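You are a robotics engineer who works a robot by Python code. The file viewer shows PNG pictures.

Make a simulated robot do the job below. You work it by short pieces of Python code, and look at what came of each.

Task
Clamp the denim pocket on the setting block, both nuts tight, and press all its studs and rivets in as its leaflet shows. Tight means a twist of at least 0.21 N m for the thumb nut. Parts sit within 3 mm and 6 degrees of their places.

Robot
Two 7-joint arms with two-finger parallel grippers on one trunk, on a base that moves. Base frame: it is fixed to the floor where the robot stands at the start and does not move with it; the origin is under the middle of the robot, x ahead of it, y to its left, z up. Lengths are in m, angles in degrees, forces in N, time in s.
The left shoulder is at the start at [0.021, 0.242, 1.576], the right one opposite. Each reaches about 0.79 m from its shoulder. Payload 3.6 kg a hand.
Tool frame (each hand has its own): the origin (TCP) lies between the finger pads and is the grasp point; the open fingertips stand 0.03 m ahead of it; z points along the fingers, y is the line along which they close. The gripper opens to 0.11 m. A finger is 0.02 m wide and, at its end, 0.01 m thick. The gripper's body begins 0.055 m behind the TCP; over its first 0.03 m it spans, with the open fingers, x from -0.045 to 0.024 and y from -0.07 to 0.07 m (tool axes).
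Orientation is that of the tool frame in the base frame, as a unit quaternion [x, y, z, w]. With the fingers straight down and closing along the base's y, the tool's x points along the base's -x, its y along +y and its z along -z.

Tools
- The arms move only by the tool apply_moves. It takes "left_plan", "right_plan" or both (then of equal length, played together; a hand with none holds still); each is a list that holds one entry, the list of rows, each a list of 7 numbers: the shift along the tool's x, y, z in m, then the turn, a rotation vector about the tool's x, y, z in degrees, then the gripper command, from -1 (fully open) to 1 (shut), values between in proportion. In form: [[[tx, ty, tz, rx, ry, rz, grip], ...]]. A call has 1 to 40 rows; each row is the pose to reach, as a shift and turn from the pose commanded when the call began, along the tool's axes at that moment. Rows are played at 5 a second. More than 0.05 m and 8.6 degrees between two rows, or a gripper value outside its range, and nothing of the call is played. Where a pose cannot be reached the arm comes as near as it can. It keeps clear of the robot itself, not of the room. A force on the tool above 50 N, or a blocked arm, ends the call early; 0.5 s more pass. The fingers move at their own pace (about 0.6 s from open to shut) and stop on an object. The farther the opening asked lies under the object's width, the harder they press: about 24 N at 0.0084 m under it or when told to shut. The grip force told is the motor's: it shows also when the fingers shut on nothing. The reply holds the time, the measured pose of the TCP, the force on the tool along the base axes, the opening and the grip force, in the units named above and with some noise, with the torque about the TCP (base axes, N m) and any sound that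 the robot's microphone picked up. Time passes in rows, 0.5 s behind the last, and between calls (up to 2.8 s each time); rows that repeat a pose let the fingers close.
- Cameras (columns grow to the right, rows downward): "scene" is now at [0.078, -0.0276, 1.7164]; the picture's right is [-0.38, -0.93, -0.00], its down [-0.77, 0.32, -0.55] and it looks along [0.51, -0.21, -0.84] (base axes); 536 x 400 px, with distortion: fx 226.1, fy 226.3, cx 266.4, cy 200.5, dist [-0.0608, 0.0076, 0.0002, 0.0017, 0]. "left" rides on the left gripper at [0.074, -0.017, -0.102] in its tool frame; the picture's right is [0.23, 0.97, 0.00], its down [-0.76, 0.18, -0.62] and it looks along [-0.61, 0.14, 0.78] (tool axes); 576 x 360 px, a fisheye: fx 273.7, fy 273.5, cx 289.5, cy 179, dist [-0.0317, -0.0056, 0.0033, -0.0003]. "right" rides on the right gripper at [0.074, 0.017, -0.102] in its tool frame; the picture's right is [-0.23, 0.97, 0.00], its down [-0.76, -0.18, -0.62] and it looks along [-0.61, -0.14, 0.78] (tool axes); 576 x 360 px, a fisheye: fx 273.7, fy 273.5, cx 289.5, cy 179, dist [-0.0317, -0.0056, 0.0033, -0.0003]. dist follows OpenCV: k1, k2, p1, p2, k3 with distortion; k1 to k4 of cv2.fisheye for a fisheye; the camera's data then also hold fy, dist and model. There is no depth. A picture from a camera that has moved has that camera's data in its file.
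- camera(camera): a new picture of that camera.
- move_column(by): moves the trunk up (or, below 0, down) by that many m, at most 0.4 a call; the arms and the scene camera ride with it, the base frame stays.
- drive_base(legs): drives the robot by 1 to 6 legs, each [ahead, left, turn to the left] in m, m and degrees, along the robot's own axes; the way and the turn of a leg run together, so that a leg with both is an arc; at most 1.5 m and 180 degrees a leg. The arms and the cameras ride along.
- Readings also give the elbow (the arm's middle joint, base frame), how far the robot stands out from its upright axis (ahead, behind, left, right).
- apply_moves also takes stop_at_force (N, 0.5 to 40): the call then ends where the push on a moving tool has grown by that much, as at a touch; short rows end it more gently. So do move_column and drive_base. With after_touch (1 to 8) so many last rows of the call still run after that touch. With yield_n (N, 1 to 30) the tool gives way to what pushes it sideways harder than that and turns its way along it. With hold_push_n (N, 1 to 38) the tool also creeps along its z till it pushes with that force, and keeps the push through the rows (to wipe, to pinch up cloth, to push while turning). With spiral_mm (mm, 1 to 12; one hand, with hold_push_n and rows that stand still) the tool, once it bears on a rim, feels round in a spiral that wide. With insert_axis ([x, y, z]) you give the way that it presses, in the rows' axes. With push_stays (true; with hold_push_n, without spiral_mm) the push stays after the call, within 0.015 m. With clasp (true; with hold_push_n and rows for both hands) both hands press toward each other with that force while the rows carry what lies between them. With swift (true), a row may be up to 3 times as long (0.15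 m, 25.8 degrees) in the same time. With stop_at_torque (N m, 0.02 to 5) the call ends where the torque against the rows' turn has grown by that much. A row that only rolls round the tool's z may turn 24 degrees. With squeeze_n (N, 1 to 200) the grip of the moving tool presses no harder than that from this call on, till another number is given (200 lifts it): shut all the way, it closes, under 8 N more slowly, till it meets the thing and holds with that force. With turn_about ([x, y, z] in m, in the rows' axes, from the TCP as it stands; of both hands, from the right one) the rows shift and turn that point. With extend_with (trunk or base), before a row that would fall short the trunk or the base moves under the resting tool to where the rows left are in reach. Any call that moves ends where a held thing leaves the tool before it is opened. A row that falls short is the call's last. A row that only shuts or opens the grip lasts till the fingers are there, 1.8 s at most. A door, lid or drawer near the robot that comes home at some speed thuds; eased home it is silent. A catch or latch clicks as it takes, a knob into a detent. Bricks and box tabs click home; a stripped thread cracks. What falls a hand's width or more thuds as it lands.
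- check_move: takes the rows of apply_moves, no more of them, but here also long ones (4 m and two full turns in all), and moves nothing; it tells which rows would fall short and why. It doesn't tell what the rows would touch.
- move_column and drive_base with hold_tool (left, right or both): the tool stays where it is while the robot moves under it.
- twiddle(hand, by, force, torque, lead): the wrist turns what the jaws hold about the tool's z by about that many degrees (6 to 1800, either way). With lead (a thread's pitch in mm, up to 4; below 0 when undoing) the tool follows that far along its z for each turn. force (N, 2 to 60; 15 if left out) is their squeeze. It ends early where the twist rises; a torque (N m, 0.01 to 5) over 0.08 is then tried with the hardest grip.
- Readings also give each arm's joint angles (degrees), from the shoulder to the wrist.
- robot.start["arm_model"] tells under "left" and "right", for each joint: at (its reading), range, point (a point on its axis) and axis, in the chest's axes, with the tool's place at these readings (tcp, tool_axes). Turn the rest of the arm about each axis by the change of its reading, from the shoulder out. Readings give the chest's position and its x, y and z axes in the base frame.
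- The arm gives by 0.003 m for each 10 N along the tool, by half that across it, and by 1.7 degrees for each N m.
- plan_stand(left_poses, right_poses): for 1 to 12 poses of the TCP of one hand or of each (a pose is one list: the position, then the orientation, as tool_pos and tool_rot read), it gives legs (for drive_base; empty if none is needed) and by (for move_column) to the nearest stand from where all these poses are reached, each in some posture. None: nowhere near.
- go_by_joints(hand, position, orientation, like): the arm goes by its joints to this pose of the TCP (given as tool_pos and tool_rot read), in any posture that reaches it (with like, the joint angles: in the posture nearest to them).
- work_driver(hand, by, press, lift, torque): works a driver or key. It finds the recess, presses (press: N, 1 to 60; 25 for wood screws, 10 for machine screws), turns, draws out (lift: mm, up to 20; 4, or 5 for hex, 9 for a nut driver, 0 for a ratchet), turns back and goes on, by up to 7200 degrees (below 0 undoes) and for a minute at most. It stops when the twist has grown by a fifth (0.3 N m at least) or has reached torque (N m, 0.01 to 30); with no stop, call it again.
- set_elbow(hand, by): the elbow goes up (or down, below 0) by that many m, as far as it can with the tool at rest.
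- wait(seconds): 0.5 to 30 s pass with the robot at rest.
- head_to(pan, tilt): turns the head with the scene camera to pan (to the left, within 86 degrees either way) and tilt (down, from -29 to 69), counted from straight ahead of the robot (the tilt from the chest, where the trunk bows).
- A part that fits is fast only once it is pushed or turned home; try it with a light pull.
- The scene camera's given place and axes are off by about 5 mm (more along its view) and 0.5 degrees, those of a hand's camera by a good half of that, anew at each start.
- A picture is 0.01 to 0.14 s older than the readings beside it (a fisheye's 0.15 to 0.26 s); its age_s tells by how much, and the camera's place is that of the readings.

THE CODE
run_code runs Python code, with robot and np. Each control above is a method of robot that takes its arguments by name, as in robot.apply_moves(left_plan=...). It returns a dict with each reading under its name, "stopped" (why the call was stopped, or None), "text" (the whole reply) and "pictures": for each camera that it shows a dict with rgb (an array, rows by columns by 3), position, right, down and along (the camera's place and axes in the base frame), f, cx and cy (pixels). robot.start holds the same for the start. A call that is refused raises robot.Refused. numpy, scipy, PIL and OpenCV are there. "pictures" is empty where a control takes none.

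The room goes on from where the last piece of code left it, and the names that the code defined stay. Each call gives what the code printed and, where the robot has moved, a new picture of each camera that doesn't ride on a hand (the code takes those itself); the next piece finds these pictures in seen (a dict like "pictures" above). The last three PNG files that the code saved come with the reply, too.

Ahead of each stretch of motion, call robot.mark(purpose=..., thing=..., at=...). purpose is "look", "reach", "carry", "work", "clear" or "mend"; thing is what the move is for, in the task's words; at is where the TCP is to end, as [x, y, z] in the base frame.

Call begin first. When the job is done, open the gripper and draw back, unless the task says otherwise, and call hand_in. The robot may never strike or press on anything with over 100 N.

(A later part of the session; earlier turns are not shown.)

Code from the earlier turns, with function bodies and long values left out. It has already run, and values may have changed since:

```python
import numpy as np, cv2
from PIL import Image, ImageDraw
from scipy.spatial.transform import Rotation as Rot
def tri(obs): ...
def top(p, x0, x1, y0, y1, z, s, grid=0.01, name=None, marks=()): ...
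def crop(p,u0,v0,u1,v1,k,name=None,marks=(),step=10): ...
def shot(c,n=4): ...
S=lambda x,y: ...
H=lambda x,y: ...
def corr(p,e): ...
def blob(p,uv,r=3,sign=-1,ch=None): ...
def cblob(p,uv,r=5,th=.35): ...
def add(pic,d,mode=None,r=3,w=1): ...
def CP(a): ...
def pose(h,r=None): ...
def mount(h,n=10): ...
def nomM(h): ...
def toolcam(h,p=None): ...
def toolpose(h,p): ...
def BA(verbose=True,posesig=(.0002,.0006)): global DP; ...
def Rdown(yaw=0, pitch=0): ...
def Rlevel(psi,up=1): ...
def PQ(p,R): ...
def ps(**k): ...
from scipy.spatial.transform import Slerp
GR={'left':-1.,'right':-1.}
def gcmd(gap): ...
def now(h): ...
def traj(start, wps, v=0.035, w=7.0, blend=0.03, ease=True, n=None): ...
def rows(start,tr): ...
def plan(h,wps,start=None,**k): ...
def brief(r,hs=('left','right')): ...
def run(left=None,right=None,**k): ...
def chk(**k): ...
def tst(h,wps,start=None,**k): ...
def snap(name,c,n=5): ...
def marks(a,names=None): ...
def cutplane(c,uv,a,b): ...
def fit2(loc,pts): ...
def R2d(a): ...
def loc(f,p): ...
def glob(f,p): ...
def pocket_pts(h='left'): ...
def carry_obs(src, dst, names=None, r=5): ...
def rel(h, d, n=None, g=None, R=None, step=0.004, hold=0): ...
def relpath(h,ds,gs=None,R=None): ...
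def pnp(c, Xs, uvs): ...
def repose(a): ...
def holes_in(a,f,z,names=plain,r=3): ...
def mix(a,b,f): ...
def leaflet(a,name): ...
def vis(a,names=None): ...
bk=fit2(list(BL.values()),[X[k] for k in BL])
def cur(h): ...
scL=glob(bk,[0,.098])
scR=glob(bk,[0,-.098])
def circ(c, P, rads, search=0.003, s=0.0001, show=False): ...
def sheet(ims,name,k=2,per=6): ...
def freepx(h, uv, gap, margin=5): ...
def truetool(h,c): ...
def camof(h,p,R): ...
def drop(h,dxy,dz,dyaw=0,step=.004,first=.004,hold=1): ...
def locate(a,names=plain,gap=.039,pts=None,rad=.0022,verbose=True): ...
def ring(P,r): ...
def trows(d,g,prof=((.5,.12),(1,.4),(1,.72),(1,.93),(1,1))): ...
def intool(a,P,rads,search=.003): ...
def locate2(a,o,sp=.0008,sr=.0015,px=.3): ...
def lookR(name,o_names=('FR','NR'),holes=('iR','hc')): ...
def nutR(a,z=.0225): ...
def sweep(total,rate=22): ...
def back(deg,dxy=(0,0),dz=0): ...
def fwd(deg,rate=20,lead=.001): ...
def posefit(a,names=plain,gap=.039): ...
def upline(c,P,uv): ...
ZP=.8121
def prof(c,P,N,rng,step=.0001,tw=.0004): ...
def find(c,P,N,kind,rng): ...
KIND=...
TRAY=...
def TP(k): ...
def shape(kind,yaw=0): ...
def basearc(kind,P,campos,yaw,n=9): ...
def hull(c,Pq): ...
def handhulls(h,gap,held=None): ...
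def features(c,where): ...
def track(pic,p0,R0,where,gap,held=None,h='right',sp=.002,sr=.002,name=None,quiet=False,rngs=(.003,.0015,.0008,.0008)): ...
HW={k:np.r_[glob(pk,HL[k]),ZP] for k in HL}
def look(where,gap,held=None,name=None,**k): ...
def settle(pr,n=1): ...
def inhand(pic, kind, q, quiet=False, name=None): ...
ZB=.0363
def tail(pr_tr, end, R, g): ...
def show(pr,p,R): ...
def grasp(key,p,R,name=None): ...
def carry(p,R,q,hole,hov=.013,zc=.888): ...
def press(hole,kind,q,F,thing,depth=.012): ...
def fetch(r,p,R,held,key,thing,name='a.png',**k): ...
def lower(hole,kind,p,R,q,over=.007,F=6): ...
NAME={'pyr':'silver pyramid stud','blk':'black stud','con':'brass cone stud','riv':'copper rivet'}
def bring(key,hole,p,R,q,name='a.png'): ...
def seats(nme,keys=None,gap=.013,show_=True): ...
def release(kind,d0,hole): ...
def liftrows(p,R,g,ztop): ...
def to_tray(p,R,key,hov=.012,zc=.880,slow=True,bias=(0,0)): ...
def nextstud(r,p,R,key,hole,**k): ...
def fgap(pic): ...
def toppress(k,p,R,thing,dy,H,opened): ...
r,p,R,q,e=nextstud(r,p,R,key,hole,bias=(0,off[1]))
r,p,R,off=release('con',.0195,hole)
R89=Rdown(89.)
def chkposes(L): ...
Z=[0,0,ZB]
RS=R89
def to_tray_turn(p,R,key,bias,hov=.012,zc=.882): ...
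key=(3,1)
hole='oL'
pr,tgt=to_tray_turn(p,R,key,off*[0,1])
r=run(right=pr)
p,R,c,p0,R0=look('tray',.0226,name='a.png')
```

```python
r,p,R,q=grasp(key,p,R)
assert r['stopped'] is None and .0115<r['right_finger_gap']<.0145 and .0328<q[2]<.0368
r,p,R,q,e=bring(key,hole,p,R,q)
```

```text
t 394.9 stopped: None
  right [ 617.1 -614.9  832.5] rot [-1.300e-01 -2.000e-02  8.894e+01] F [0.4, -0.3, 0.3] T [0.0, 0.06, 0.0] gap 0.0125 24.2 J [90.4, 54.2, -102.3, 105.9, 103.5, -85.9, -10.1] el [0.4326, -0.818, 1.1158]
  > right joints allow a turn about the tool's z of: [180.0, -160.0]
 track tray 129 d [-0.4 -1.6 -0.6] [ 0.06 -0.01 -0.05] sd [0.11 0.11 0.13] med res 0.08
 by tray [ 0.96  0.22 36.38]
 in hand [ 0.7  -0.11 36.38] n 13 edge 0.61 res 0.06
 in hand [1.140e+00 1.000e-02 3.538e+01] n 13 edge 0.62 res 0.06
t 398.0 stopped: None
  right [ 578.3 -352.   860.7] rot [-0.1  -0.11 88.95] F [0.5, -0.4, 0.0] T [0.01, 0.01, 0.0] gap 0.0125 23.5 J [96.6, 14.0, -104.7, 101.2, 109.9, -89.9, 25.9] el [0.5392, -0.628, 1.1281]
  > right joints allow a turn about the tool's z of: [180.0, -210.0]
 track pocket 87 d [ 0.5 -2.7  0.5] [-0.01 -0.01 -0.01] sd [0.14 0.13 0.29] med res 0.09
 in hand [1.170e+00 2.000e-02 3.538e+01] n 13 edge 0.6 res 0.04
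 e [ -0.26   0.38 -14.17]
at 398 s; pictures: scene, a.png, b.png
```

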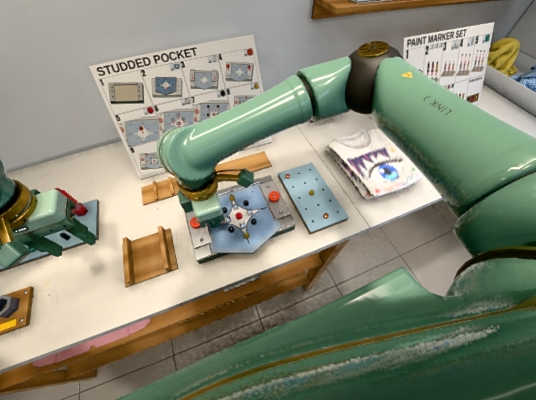

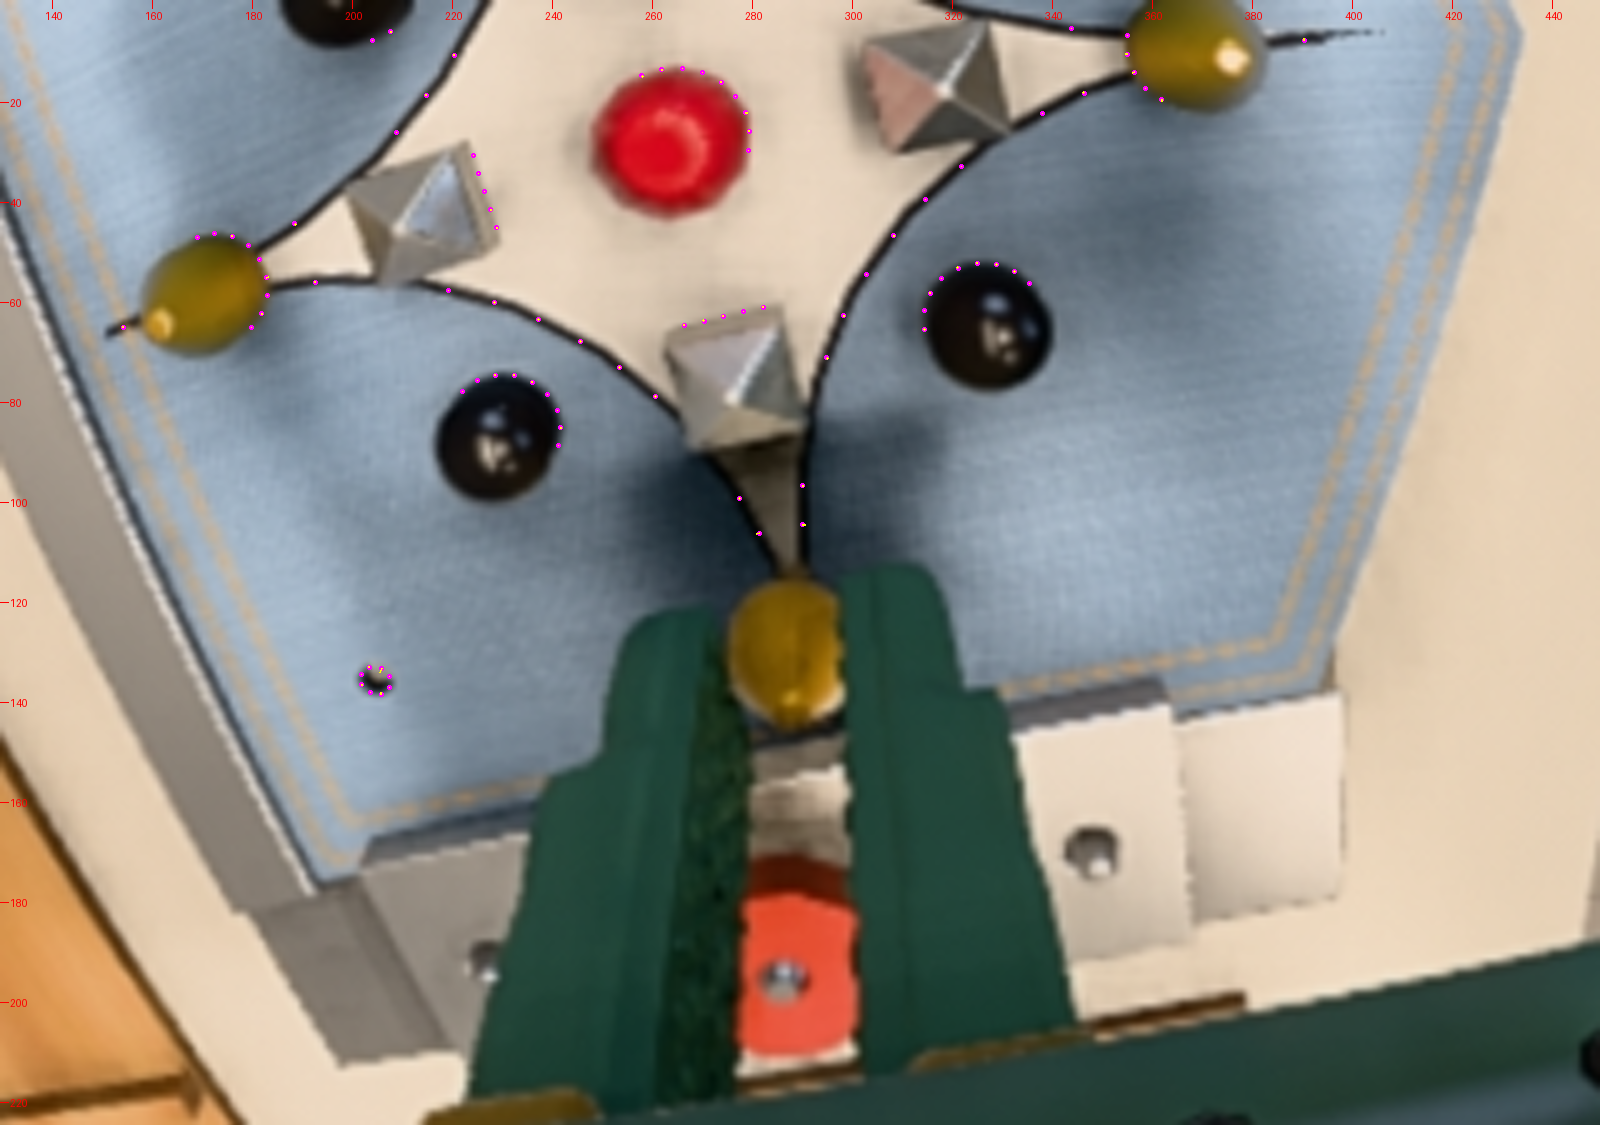

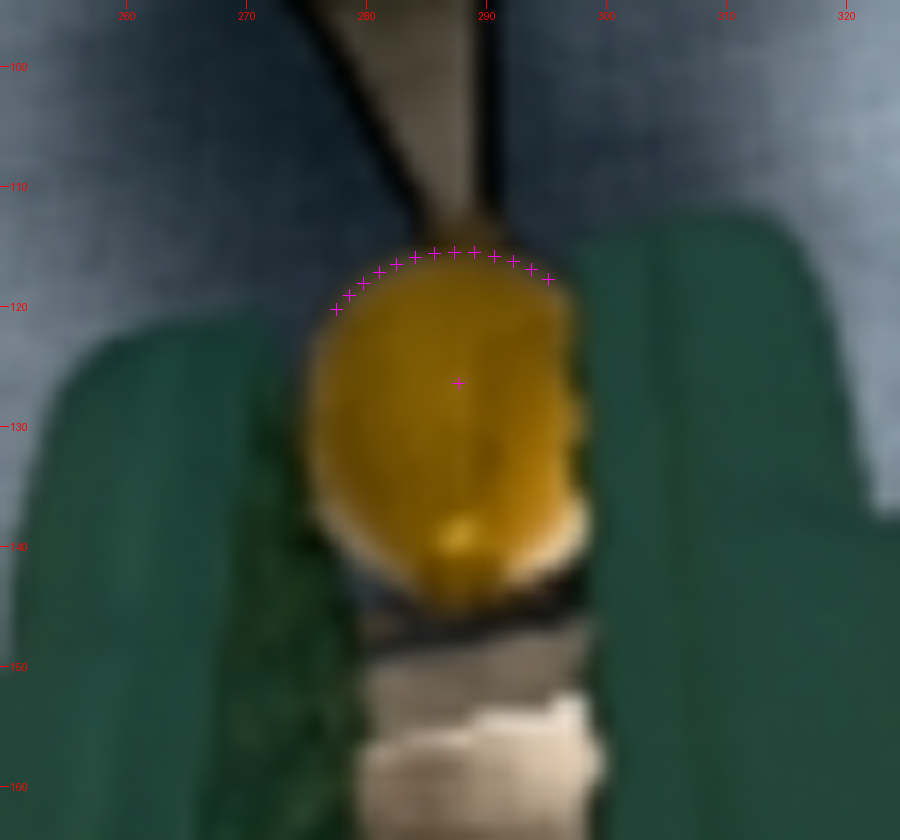

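```python
r,p,R,e=lower(hole,'con',p,R,q)
assert 'snap' in r['text'] and 'pop' not in r['text']
r,p,R,off=release('con',.020,hole)
assert abs(off[0])<.0022
hole='oR'; key=(2,1)
r,p,R,q,e=nextstud(r,p,R,key,hole,bias=(off[0],0))
```

```text
d [ -0.2    0.42 -14.17]
t 399.8 stopped: stopped in row 6 (right hand): the force on the tool changed by as much as was asked; the commanded pose now lies on the row's line, as far along as the tool got
  right [ 578.8 -352.8  848.4] rot [-1.300e-01  7.000e-02  8.902e+01] F [2.3, -1.6, 1.2] T [-0.03, -0.05, 0.04] gap 0.0125 24.2 J [95.0, 13.8, -105.3, 100.4, 108.0, -89.1, 25.4] el [0.5373, -0.6274, 1.1213]
  > right joints allow a turn about the tool's z of: [170.0, -200.0]
  > heard: snap
  > stopped in row 6 (right hand): the force on the tool changed by as much as was asked; the commanded pose now lies on the row's line, as far along as the tool got
 track pocket 85 d [-0.8 -2.  -0.1] [-0.01 -0.   -0.01] sd [0.12 0.1  0.27] med res 0.09
 in hand [ 1.12 -0.   35.38] n 13 edge 0.58 res 0.12
 z 848.03 e [ 0.08  0.58 -0.56]
t 400.6 stopped: None
  right [ 578.1 -352.6  848.3] rot [-8.000e-02  1.200e-01  8.895e+01] F [0.2, 0.5, -0.9] T [0.02, -0.04, 0.0] gap 0.0204 0.0 J [95.0, 13.7, -105.3, 100.3, 107.9, -89.0, 25.4] el [0.5373, -0.6274, 1.1213]
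  > right joints allow a turn about the tool's z of: [170.0, -200.0]
 track pocket 94 d [-0.6 -1.5 -0.3] [-0.   -0.01  0.03] sd [0.12 0.1  0.26] med res 0.09
 off [ 0.77 -1.23] z 847.6
t 404.1 stopped: None
  right [ 579.1 -614.9  843.5] rot [-7.00e-02  1.20e-01  8.89e+01] F [-0.3, 0.1, 0.3] T [0.02, -0.01, 0.0] gap 0.0204 0.1 J [93.4, 59.3, -105.1, 116.1, 102.5, -86.8, -4.6] el [0.4121, -0.8337, 1.1212]
  > right joints allow a turn about the tool's z of: [180.0, -170.0]
 track tray 135 d [ 0.1 -2.6  0.5] [-0.02  0.03  0.01] sd [0.12 0.11 0.13] med res 0.08
 to hover [-0.35  1.04 -0.56]
 stud edge 0.1 0.71 9 9
t 405.8 stopped: None
  right [ 579.2 -613.4  831.9] rot [-2.000e-02  1.200e-01  8.888e+01] F [-0.7, -0.3, 0.2] T [0.0, 0.02, 0.0] gap 0.0124 23.7 J [91.8, 58.5, -105.3, 115.2, 100.6, -85.4, -4.8] el [0.4164, -0.8319, 1.1172]
  > right joints allow a turn about the tool's z of: [180.0, -170.0]
 track tray 126 d [-0.3 -2.1 -0.6] [-0.04 -0.03 -0.01] sd [0.11 0.1  0.13] med res 0.09
 by tray [ 6.000e-01 -1.000e-02  3.637e+01]
 in hand [ 0.75 -0.08 36.37] n 13 edge 0.58 res 0.04
 in hand [ 1.22  0.04 35.37] n 13 edge 0.59 res 0.05
t 408.3 stopped: None
  right [ 576.5 -463.3  860.7] rot [ 4.50e-01 -3.00e-02  8.88e+01] F [-0.3, 0.1, 0.4] T [0.0, 0.01, -0.04] gap 0.0124 24.4 J [96.3, 34.2, -105.3, 113.3, 106.8, -89.7, 18.1] el [0.506, -0.7355, 1.1314]
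  > right joints allow a turn about the tool's z of: [160.0, -200.0]
 track pocket 32 d [-0.  -1.3  2.1] [ 0.   -0.01  0.02] sd [0.17 0.28 0.36] med res 0.08
 in hand [ 0.98 -0.05 35.37] n 13 edge 0.4 res 0.07
 e [  0.57  -0.85 -15.02]
at 408 s; pictures: scene, c.png, a.png, b.png
```

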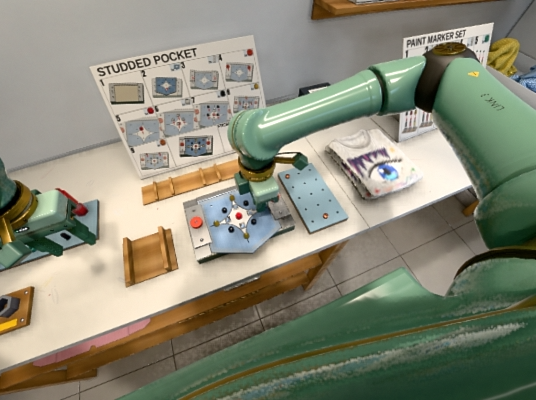

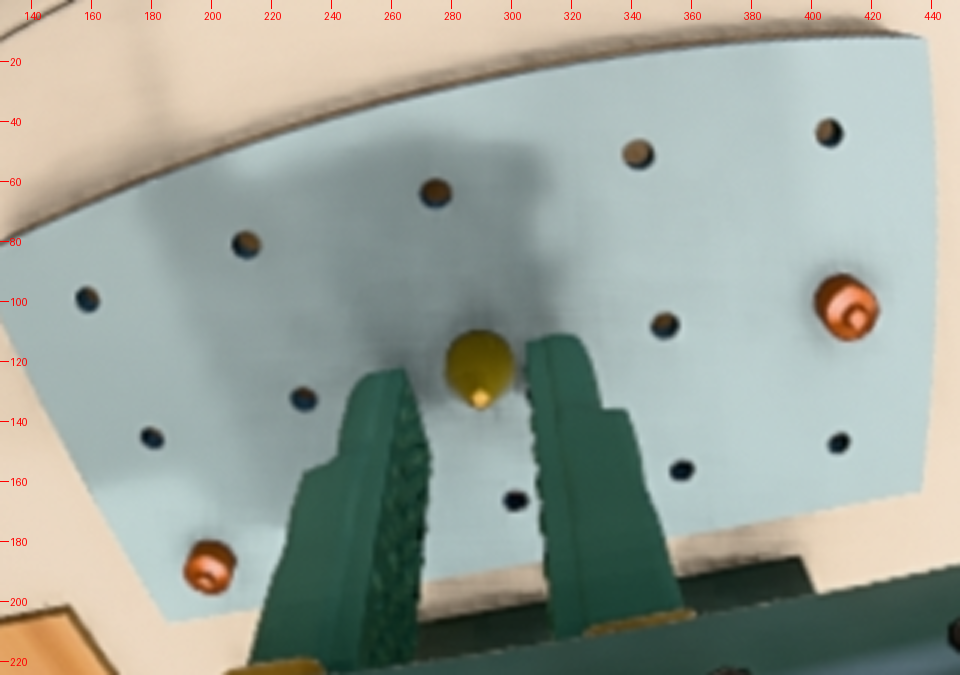

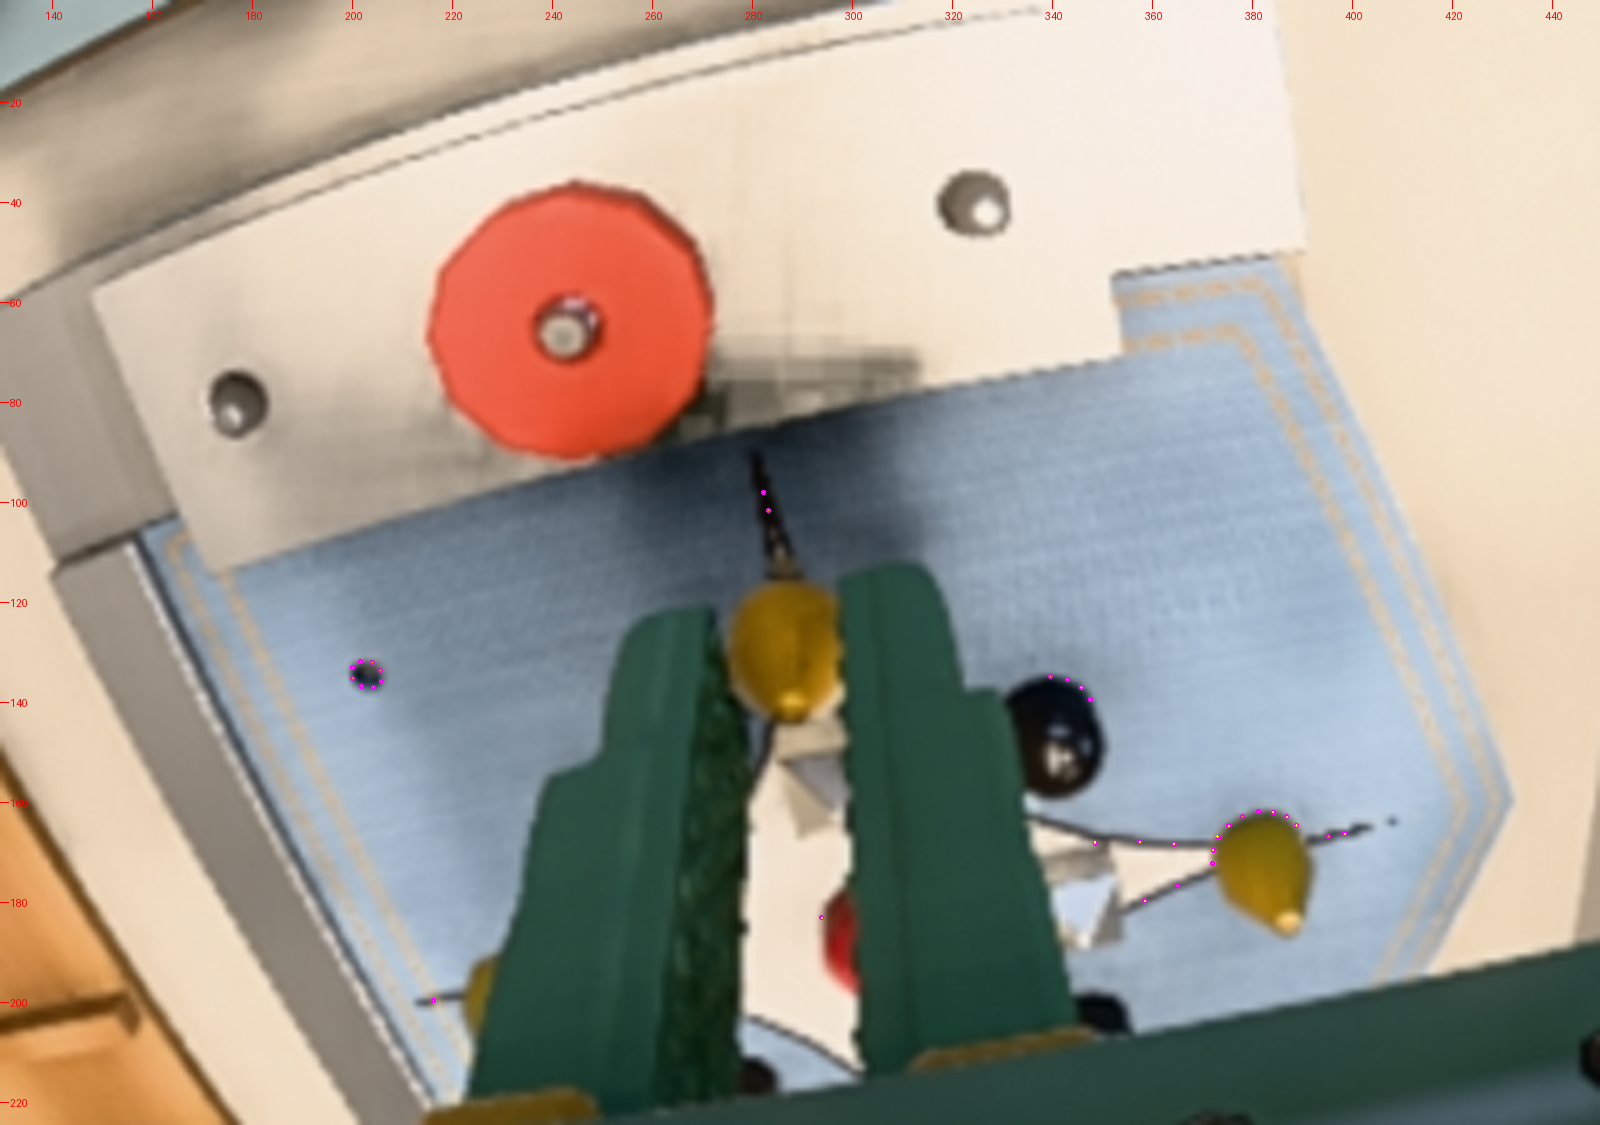

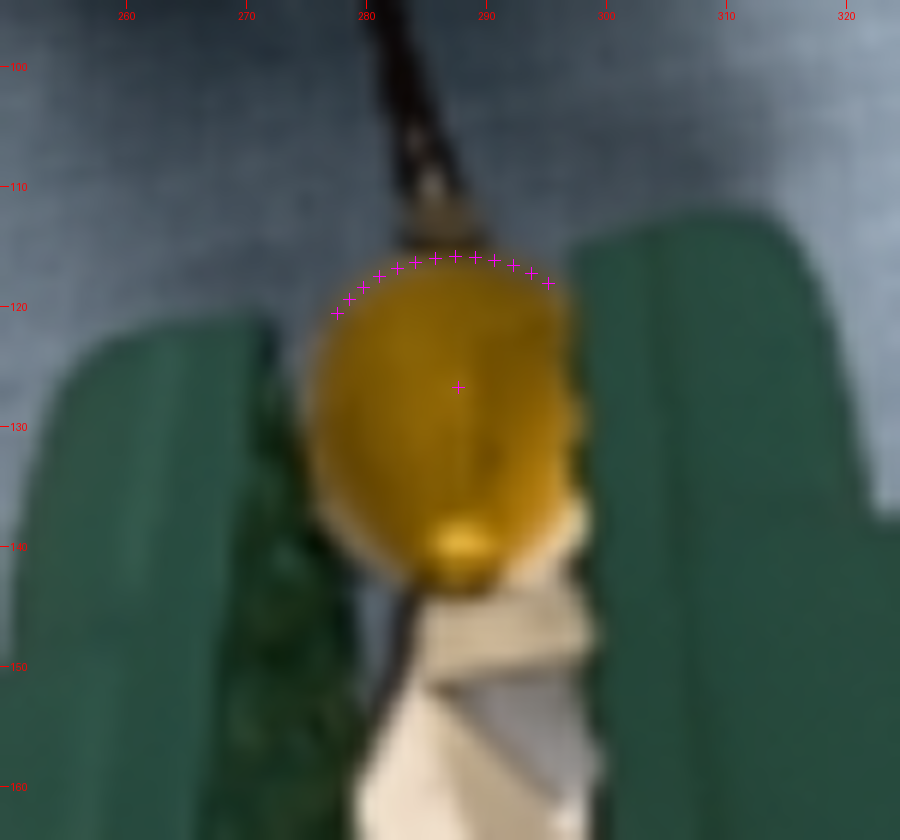

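```python
r,p,R,e=lower(hole,'con',p,R,q)
assert 'snap' in r['text'] and 'pop' not in r['text']
r,p,R,off=release('con',.020,hole)
assert abs(off[0])<.0022
hole='rL'; key=(4,0)
r,p,R,q,e=nextstud(r,p,R,key,hole,bias=(off[0],0),zc=.884)
```

```text
d [  0.33  -0.78 -15.02]
t 410.0 stopped: stopped in row 6 (right hand): the force on the tool changed by as much as was asked; the commanded pose now lies on the row's line, as far along as the tool got
  right [ 576.2 -466.1  849. ] rot [-0.13  0.14 88.86] F [1.7, -1.6, 1.6] T [-0.01, 0.0, -0.04] gap 0.0124 24.6 J [94.7, 34.0, -105.8, 112.8, 104.1, -88.9, 18.1] el [0.5039, -0.7322, 1.1209]
  > right joints allow a turn about the tool's z of: [160.0, -190.0]
  > heard: snap
  > stopped in row 6 (right hand): the force on the tool changed by as much as was asked; the commanded pose now lies on the row's line, as far along as the tool got
 track pocket 26 d [-0.1 -1.2 -0.1] [ 0.    0.01 -0.05] sd [0.19 0.3  0.39] med res 0.09
 in hand [ 0.98  0.18 35.37] n 13 edge 0.42 res 0.06
 z 848.42 e [ 0.36  0.19 -0.95]
t 410.8 stopped: None
  right [ 574.9 -464.2  847. ] rot [-0.18  0.12 89.41] F [0.1, -0.1, 0.4] T [0.02, -0.05, -0.01] gap 0.0204 0.1 J [94.6, 33.9, -105.8, 112.8, 104.1, -88.9, 17.7] el [0.5039, -0.7309, 1.1201]
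  > right joints allow a turn about the tool's z of: [160.0, -190.0]
 track pocket 37 d [ 0.4 -2.1  0.8] [ 0.01  0.01 -0.02] sd [0.16 0.25 0.36] med res 0.08
 off [ 0.9  -1.33] z 847.7
t 413.7 stopped: None
  right [ 656.2 -581.5  843.5] rot [-5.000e-02  2.000e-01  8.887e+01] F [0.1, -0.3, 0.0] T [0.02, -0.03, 0.0] gap 0.0204 0.1 J [92.2, 45.6, -101.2, 97.2, 107.8, -88.2, -9.9] el [0.4663, -0.7843, 1.1175]
  > right joints allow a turn about the tool's z of: [190.0, -160.0]
 track tray 91 d [-0.1 -2.9  0. ] [ 0.   -0.02 -0.07] sd [0.13 0.17 0.24] med res 0.09
 to hover [-0.81  1.79  0.07]
 stud edge -0.2 0.8 9 9
t 415.4 stopped: None
  right [ 654.5 -579.2  832.3] rot [ 0.2  -0.21 88.83] F [0.6, 0.8, 1.7] T [-0.02, -0.01, 0.03] gap 0.0109 23.9 J [90.7, 45.2, -101.2, 96.6, 106.5, -86.8, -10.4] el [0.4671, -0.785, 1.1093]
  > right joints allow a turn about the tool's z of: [190.0, -160.0]
 track tray 83 d [ 0.  -2.5 -1.5] [ 0.   -0.02 -0.03] sd [0.12 0.16 0.23] med res 0.07
 by tray [ 0.57 -0.96 35.79]
 in hand [ 0.06 -0.29 35.79] n 13 edge 0.72 res 0.07
 in hand [ 0.51 -0.2  34.79] n 13 edge 0.73 res 0.07
t 418.3 stopped: None
  right [ 633.5 -353.7  861.1] rot [ 0.16 -0.18 88.92] F [0.4, 0.2, -0.4] T [0.02, 0.03, -0.01] gap 0.0109 24.3 J [95.4, 12.1, -102.9, 87.8, 112.7, -90.4, 14.3] el [0.5407, -0.6206, 1.124]
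  > right joints allow a turn about the tool's z of: [190.0, -190.0]
 track pocket 82 d [-0.2 -2.   0.9] [ 0.01 -0.02  0.01] sd [0.14 0.15 0.36] med res 0.09
 in hand [ 0.46 -0.16 34.79] n 13 edge 0.55 res 0.07
 e [  0.97  -0.81 -15.02]
at 418 s; pictures: scene, c.png, a.png, b.png
```

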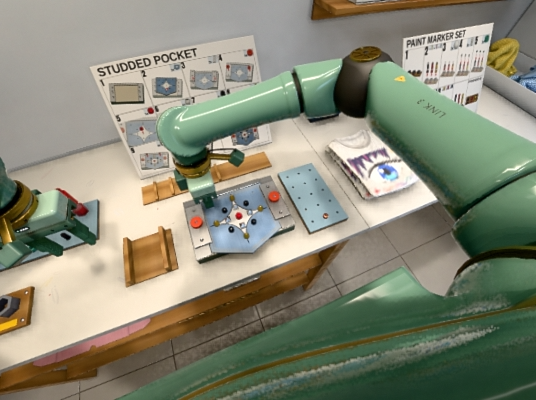

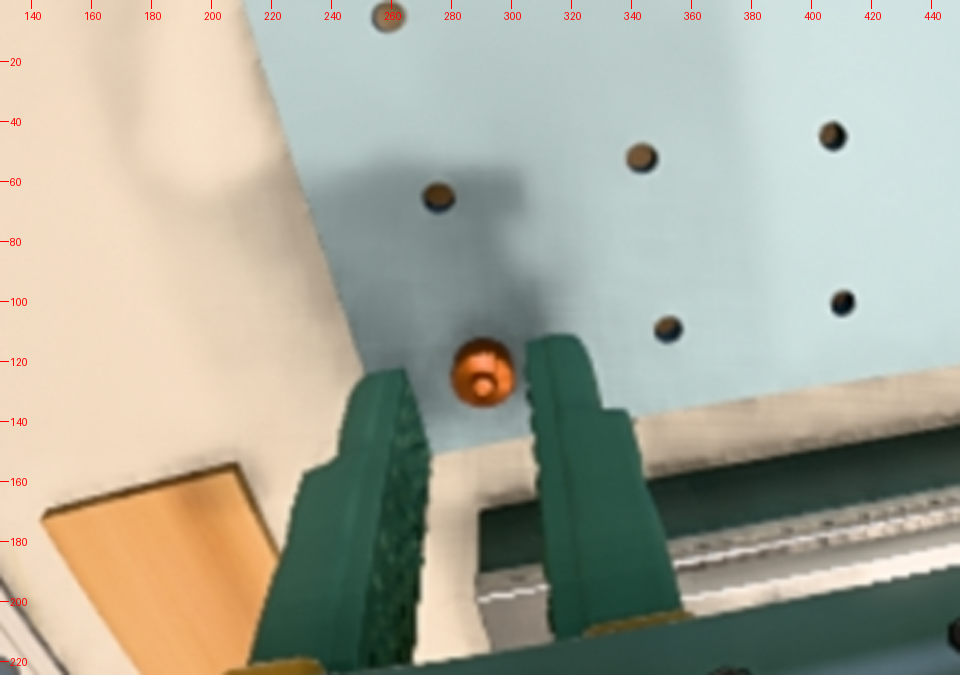

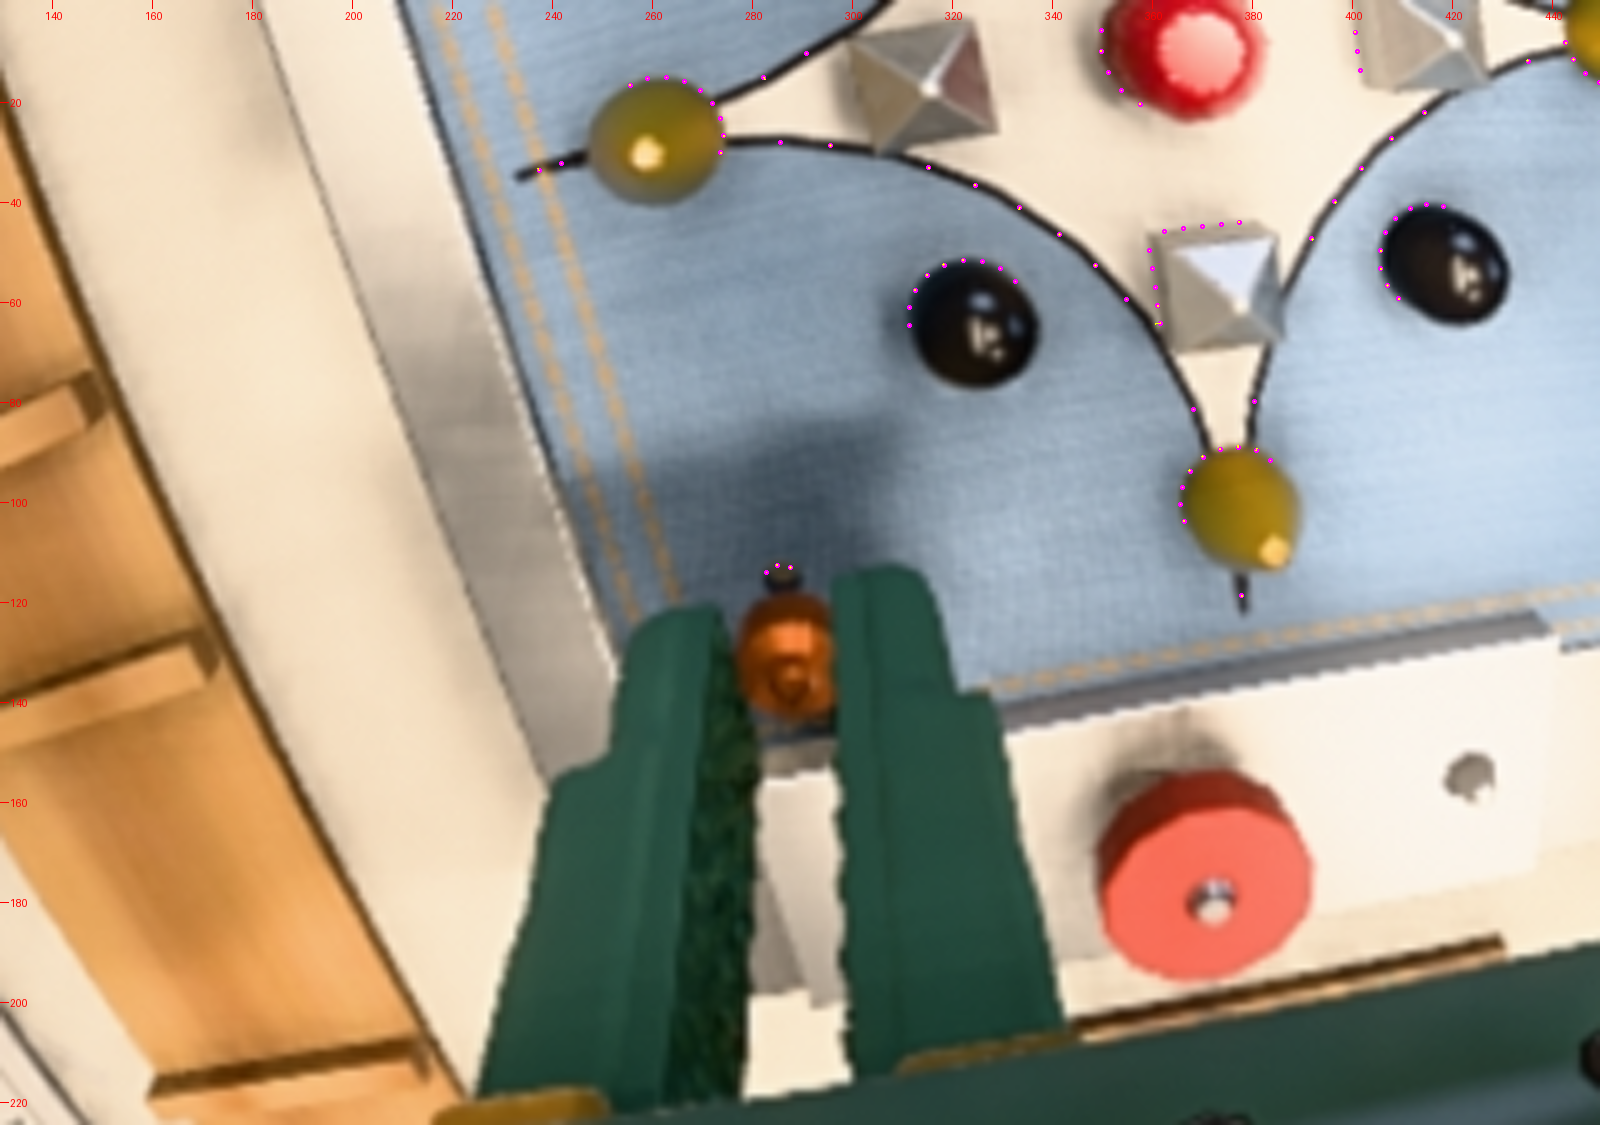

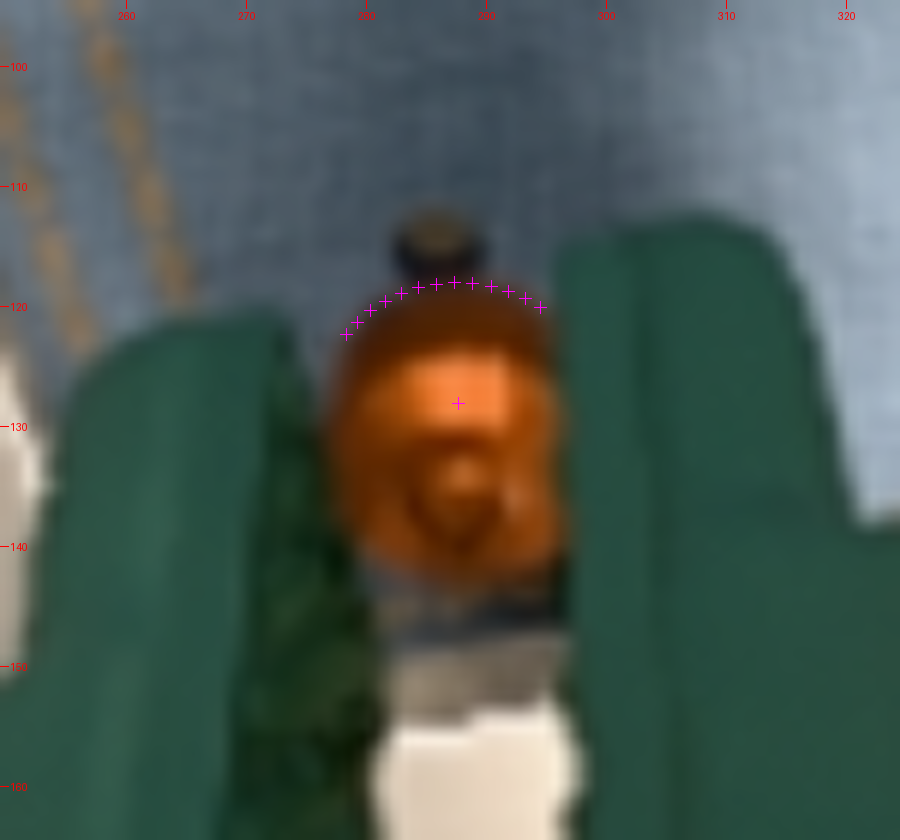

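```python
KIND['riv']['R']=.006; q=q+[.00025,0,0]
r,p,R,e=lower(hole,'riv',p,R,q)
assert 'snap' in r['text'] and 'pop' not in r['text']
r,p,R,off=release('riv',.020,hole)
assert abs(off[0])<.0025
hole='rR'; key=(0,1)
r,p,R,q,e=nextstud(r,p,R,key,hole,slow=False,zc=.884)
```

```text
d [  0.84  -0.46 -15.02]
t 420.2 stopped: stopped in row 7 (right hand): the force on the tool changed by as much as was asked; the commanded pose now lies on the row's line, as far along as the tool got
  right [ 634.4 -354.4  847.1] rot [-2.500e-01 -4.000e-02  8.882e+01] F [-1.6, -1.4, 1.9] T [-0.01, 0.06, -0.03] gap 0.0109 24.1 J [93.8, 11.8, -103.4, 86.9, 110.6, -89.4, 13.8] el [0.542, -0.6182, 1.1151]
  > right joints allow a turn about the tool's z of: [180.0, -190.0]
  > heard: snap
  > stopped in row 7 (right hand): the force on the tool changed by as much as was asked; the commanded pose now lies on the row's line, as far along as the tool got
 track pocket 81 d [-0.5 -1.4  0.7] [ 0. -0. -0.] sd [0.13 0.13 0.35] med res 0.08
 in hand [ 0.89  0.14 34.79] n 13 edge 0.42 res 0.07
 z 848.03 e [ 0.26  0.55 -1.14]
t 421.0 stopped: None
  right [ 634.4 -353.6  846.3] rot [-1.700e-01  5.000e-02  8.892e+01] F [-1.1, -0.1, 0.8] T [0.01, 0.02, 0.03] gap 0.0197 0.1 J [93.7, 11.7, -103.4, 86.7, 110.6, -89.4, 13.7] el [0.5416, -0.6165, 1.117]
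  > right joints allow a turn about the tool's z of: [180.0, -190.0]
 track pocket 89 d [-0.5 -1.8  1.4] [ 0.01 -0.01 -0.02] sd [0.12 0.12 0.3 ] med res 0.08
 off [-0.3  -0.54] z 847.3
t 424.3 stopped: None
  right [ 503.9 -614.6  842.8] rot [-1.500e-01 -1.000e-02  8.884e+01] F [0.3, -0.4, -0.5] T [-0.04, 0.0, -0.02] gap 0.0197 0.1 J [93.0, 66.9, -109.5, 131.8, 95.1, -86.6, 4.6] el [0.3744, -0.8583, 1.1255]
  > right joints allow a turn about the tool's z of: [160.0, -170.0]
 track tray 132 d [ 0.3 -2.3  0.5] [-0.01  0.05 -0.08] sd [0.11 0.14 0.25] med res 0.08
 to hover [-1.41  1.77  0.17]
 stud edge -0.1 0.84 9 9
t 426.1 stopped: None
  right [ 502.3 -612.9  831.5] rot [-2.000e-02  2.000e-02  8.933e+01] F [0.0, -0.4, 0.5] T [0.0, 0.01, -0.03] gap 0.0111 23.7 J [91.1, 66.1, -109.8, 130.9, 92.7, -85.2, 4.1] el [0.3798, -0.8547, 1.1179]
  > right joints allow a turn about the tool's z of: [160.0, -170.0]
 track tray 121 d [-0.1 -2.1 -0.9] [ 0.02 -0.01 -0.03] sd [0.12 0.13 0.25] med res 0.07
 by tray [-0.42 -0.67 35.64]
 in hand [-0.48 -0.31 35.64] n 13 edge 0.62 res 0.06
 in hand [-1.000e-02 -2.000e-01  3.464e+01] n 13 edge 0.62 res 0.06
t 428.8 stopped: None
  right [ 632.4 -465.7  860.9] rot [-9.000e-02 -8.000e-02  8.881e+01] F [-0.3, -0.2, 0.2] T [0.04, -0.02, -0.01] gap 0.0111 24.5 J [96.0, 31.0, -103.8, 100.5, 109.8, -89.4, 8.1] el [0.5129, -0.7177, 1.131]
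  > right joints allow a turn about the tool's z of: [180.0, -190.0]
 track pocket 86 d [-0.9 -1.   1.3] [ 0.02 -0.01  0.01] sd [0.15 0.26 0.41] med res 0.09
 in hand [-0.11 -0.27 34.64] n 13 edge 0.66 res 0.05
 e [  0.24  -1.79 -15.23]
at 429 s; pictures: scene, c.png, a.png, b.png
```

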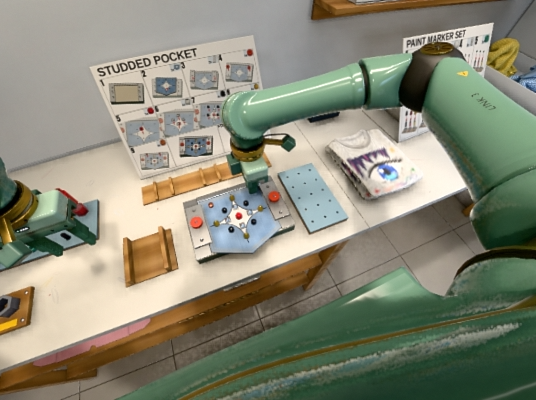

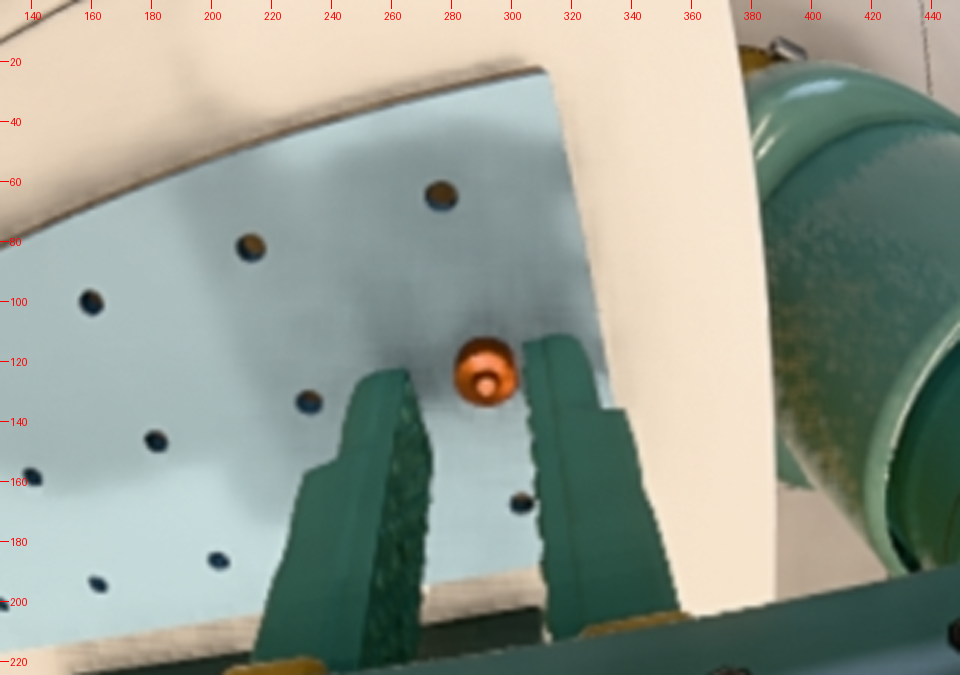

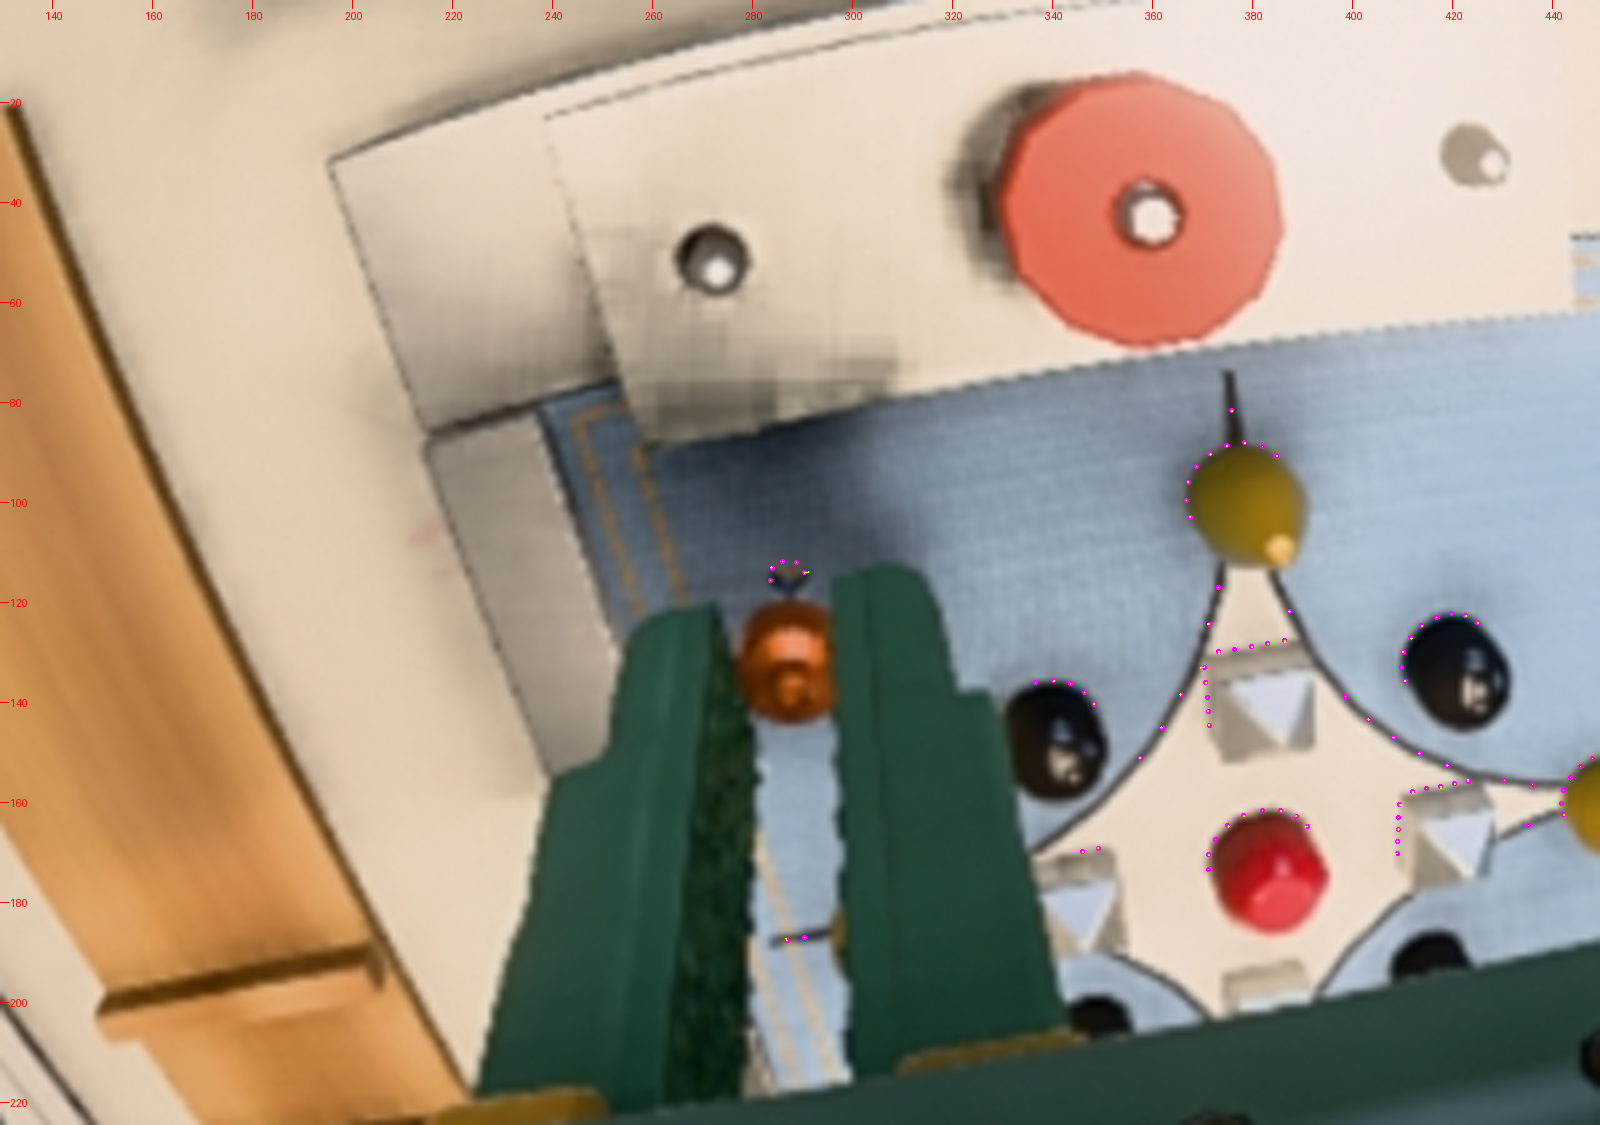

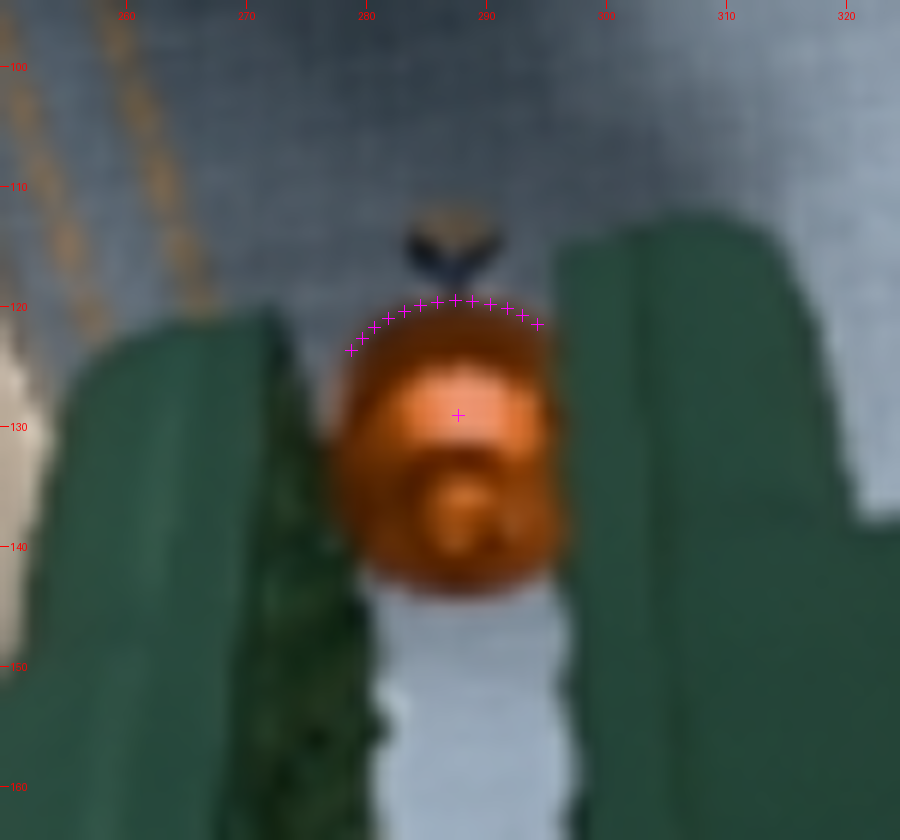

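```python
r,p,R,e=lower(hole,'riv',p,R,q)
assert 'snap' in r['text'] and 'pop' not in r['text']
r,p,R,off=release('riv',.020,hole)
assert abs(off[0])<.0025
g0=GR['right']; end=np.array([.585,-.505,.985])
tr=[(p+[0,0,.003],R,g0),(p+[0,0,.010],R,g0),(p+[0,0,.022],R,g0)]
tr+=traj(tr[-1],[(p+[-.003,-.002,.05],RS,g0),(end,RS,-1.)],v=.03,blend=.02)+[(end,RS,-1.)]*2
pr=rows((p,R),tr); chk(right=pr)
robot.mark(purpose='clear',thing='denim pocket',at=[float(x) for x in end])
r=run(right=pr)
pf=snap('Rend','right',8); sc=snap('Send','scene',8)
Image.fromarray(pf['rgb'].astype(np.uint8)).resize((1728,1080),Image.LANCZOS).save('a.png'); crop(sc,170,160,360,275,7,'b.png')
```

```text
d [  0.32  -1.75 -15.22]
t 430.6 stopped: stopped in row 6 (right hand): the force on the tool changed by as much as was asked; the commanded pose now lies on the row's line, as far along as the tool got
  right [ 633.1 -468.2  847.7] rot [-1.000e-02 -0.000e+00  8.878e+01] F [-1.0, 0.7, 2.4] T [0.02, 0.04, 0.06] gap 0.0111 23.9 J [94.2, 30.9, -104.0, 99.5, 107.8, -88.2, 7.2] el [0.5134, -0.7155, 1.1196]
  > right joints allow a turn about the tool's z of: [180.0, -180.0]
  > heard: snap
  > stopped in row 6 (right hand): the force on the tool changed by as much as was asked; the commanded pose now lies on the row's line, as far along as the tool got
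 track pocket 68 d [-1.2 -0.5 -0.1] [0.02 0.01 0.01] sd [0.17 0.34 0.49] med res 0.09
 in hand [ 3.000e-02 -2.000e-02  3.464e+01] n 13 edge 0.44 res 0.05
 z 846.72 e [ 0.35 -0.23  0.02]
t 431.3 stopped: None
  right [ 631.2 -468.1  848.3] rot [-2.000e-02 -0.000e+00  8.926e+01] F [0.8, -1.4, -0.3] T [0.02, 0.01, 0.01] gap 0.0203 0.1 J [94.2, 31.0, -103.9, 99.6, 107.8, -88.3, 6.7] el [0.5083, -0.72, 1.1193]
  > right joints allow a turn about the tool's z of: [180.0, -180.0]
 track pocket 67 d [ 0.5 -1.4 -0.8] [ 0.01 -0.01  0.  ] sd [0.14 0.27 0.41] med res 0.09
 off [-0.02  1.1 ] z 846.4
every row is in reach
t 433.7 stopped: None
  right [ 585.1 -502.6  986.4] rot [ 0.18  0.17 88.68] F [-0.7, 0.1, 0.3] T [-0.02, 0.0, 0.0] gap 0.1101 0.1 J [113.5, 41.9, -102.1, 117.3, 128.4, -99.9, 15.8] el [0.474, -0.7673, 1.2056]
  > right joints allow a turn about the tool's z of: [180.0, -230.0]
at 434 s; pictures: scene, c.png, a.png, b.png
```

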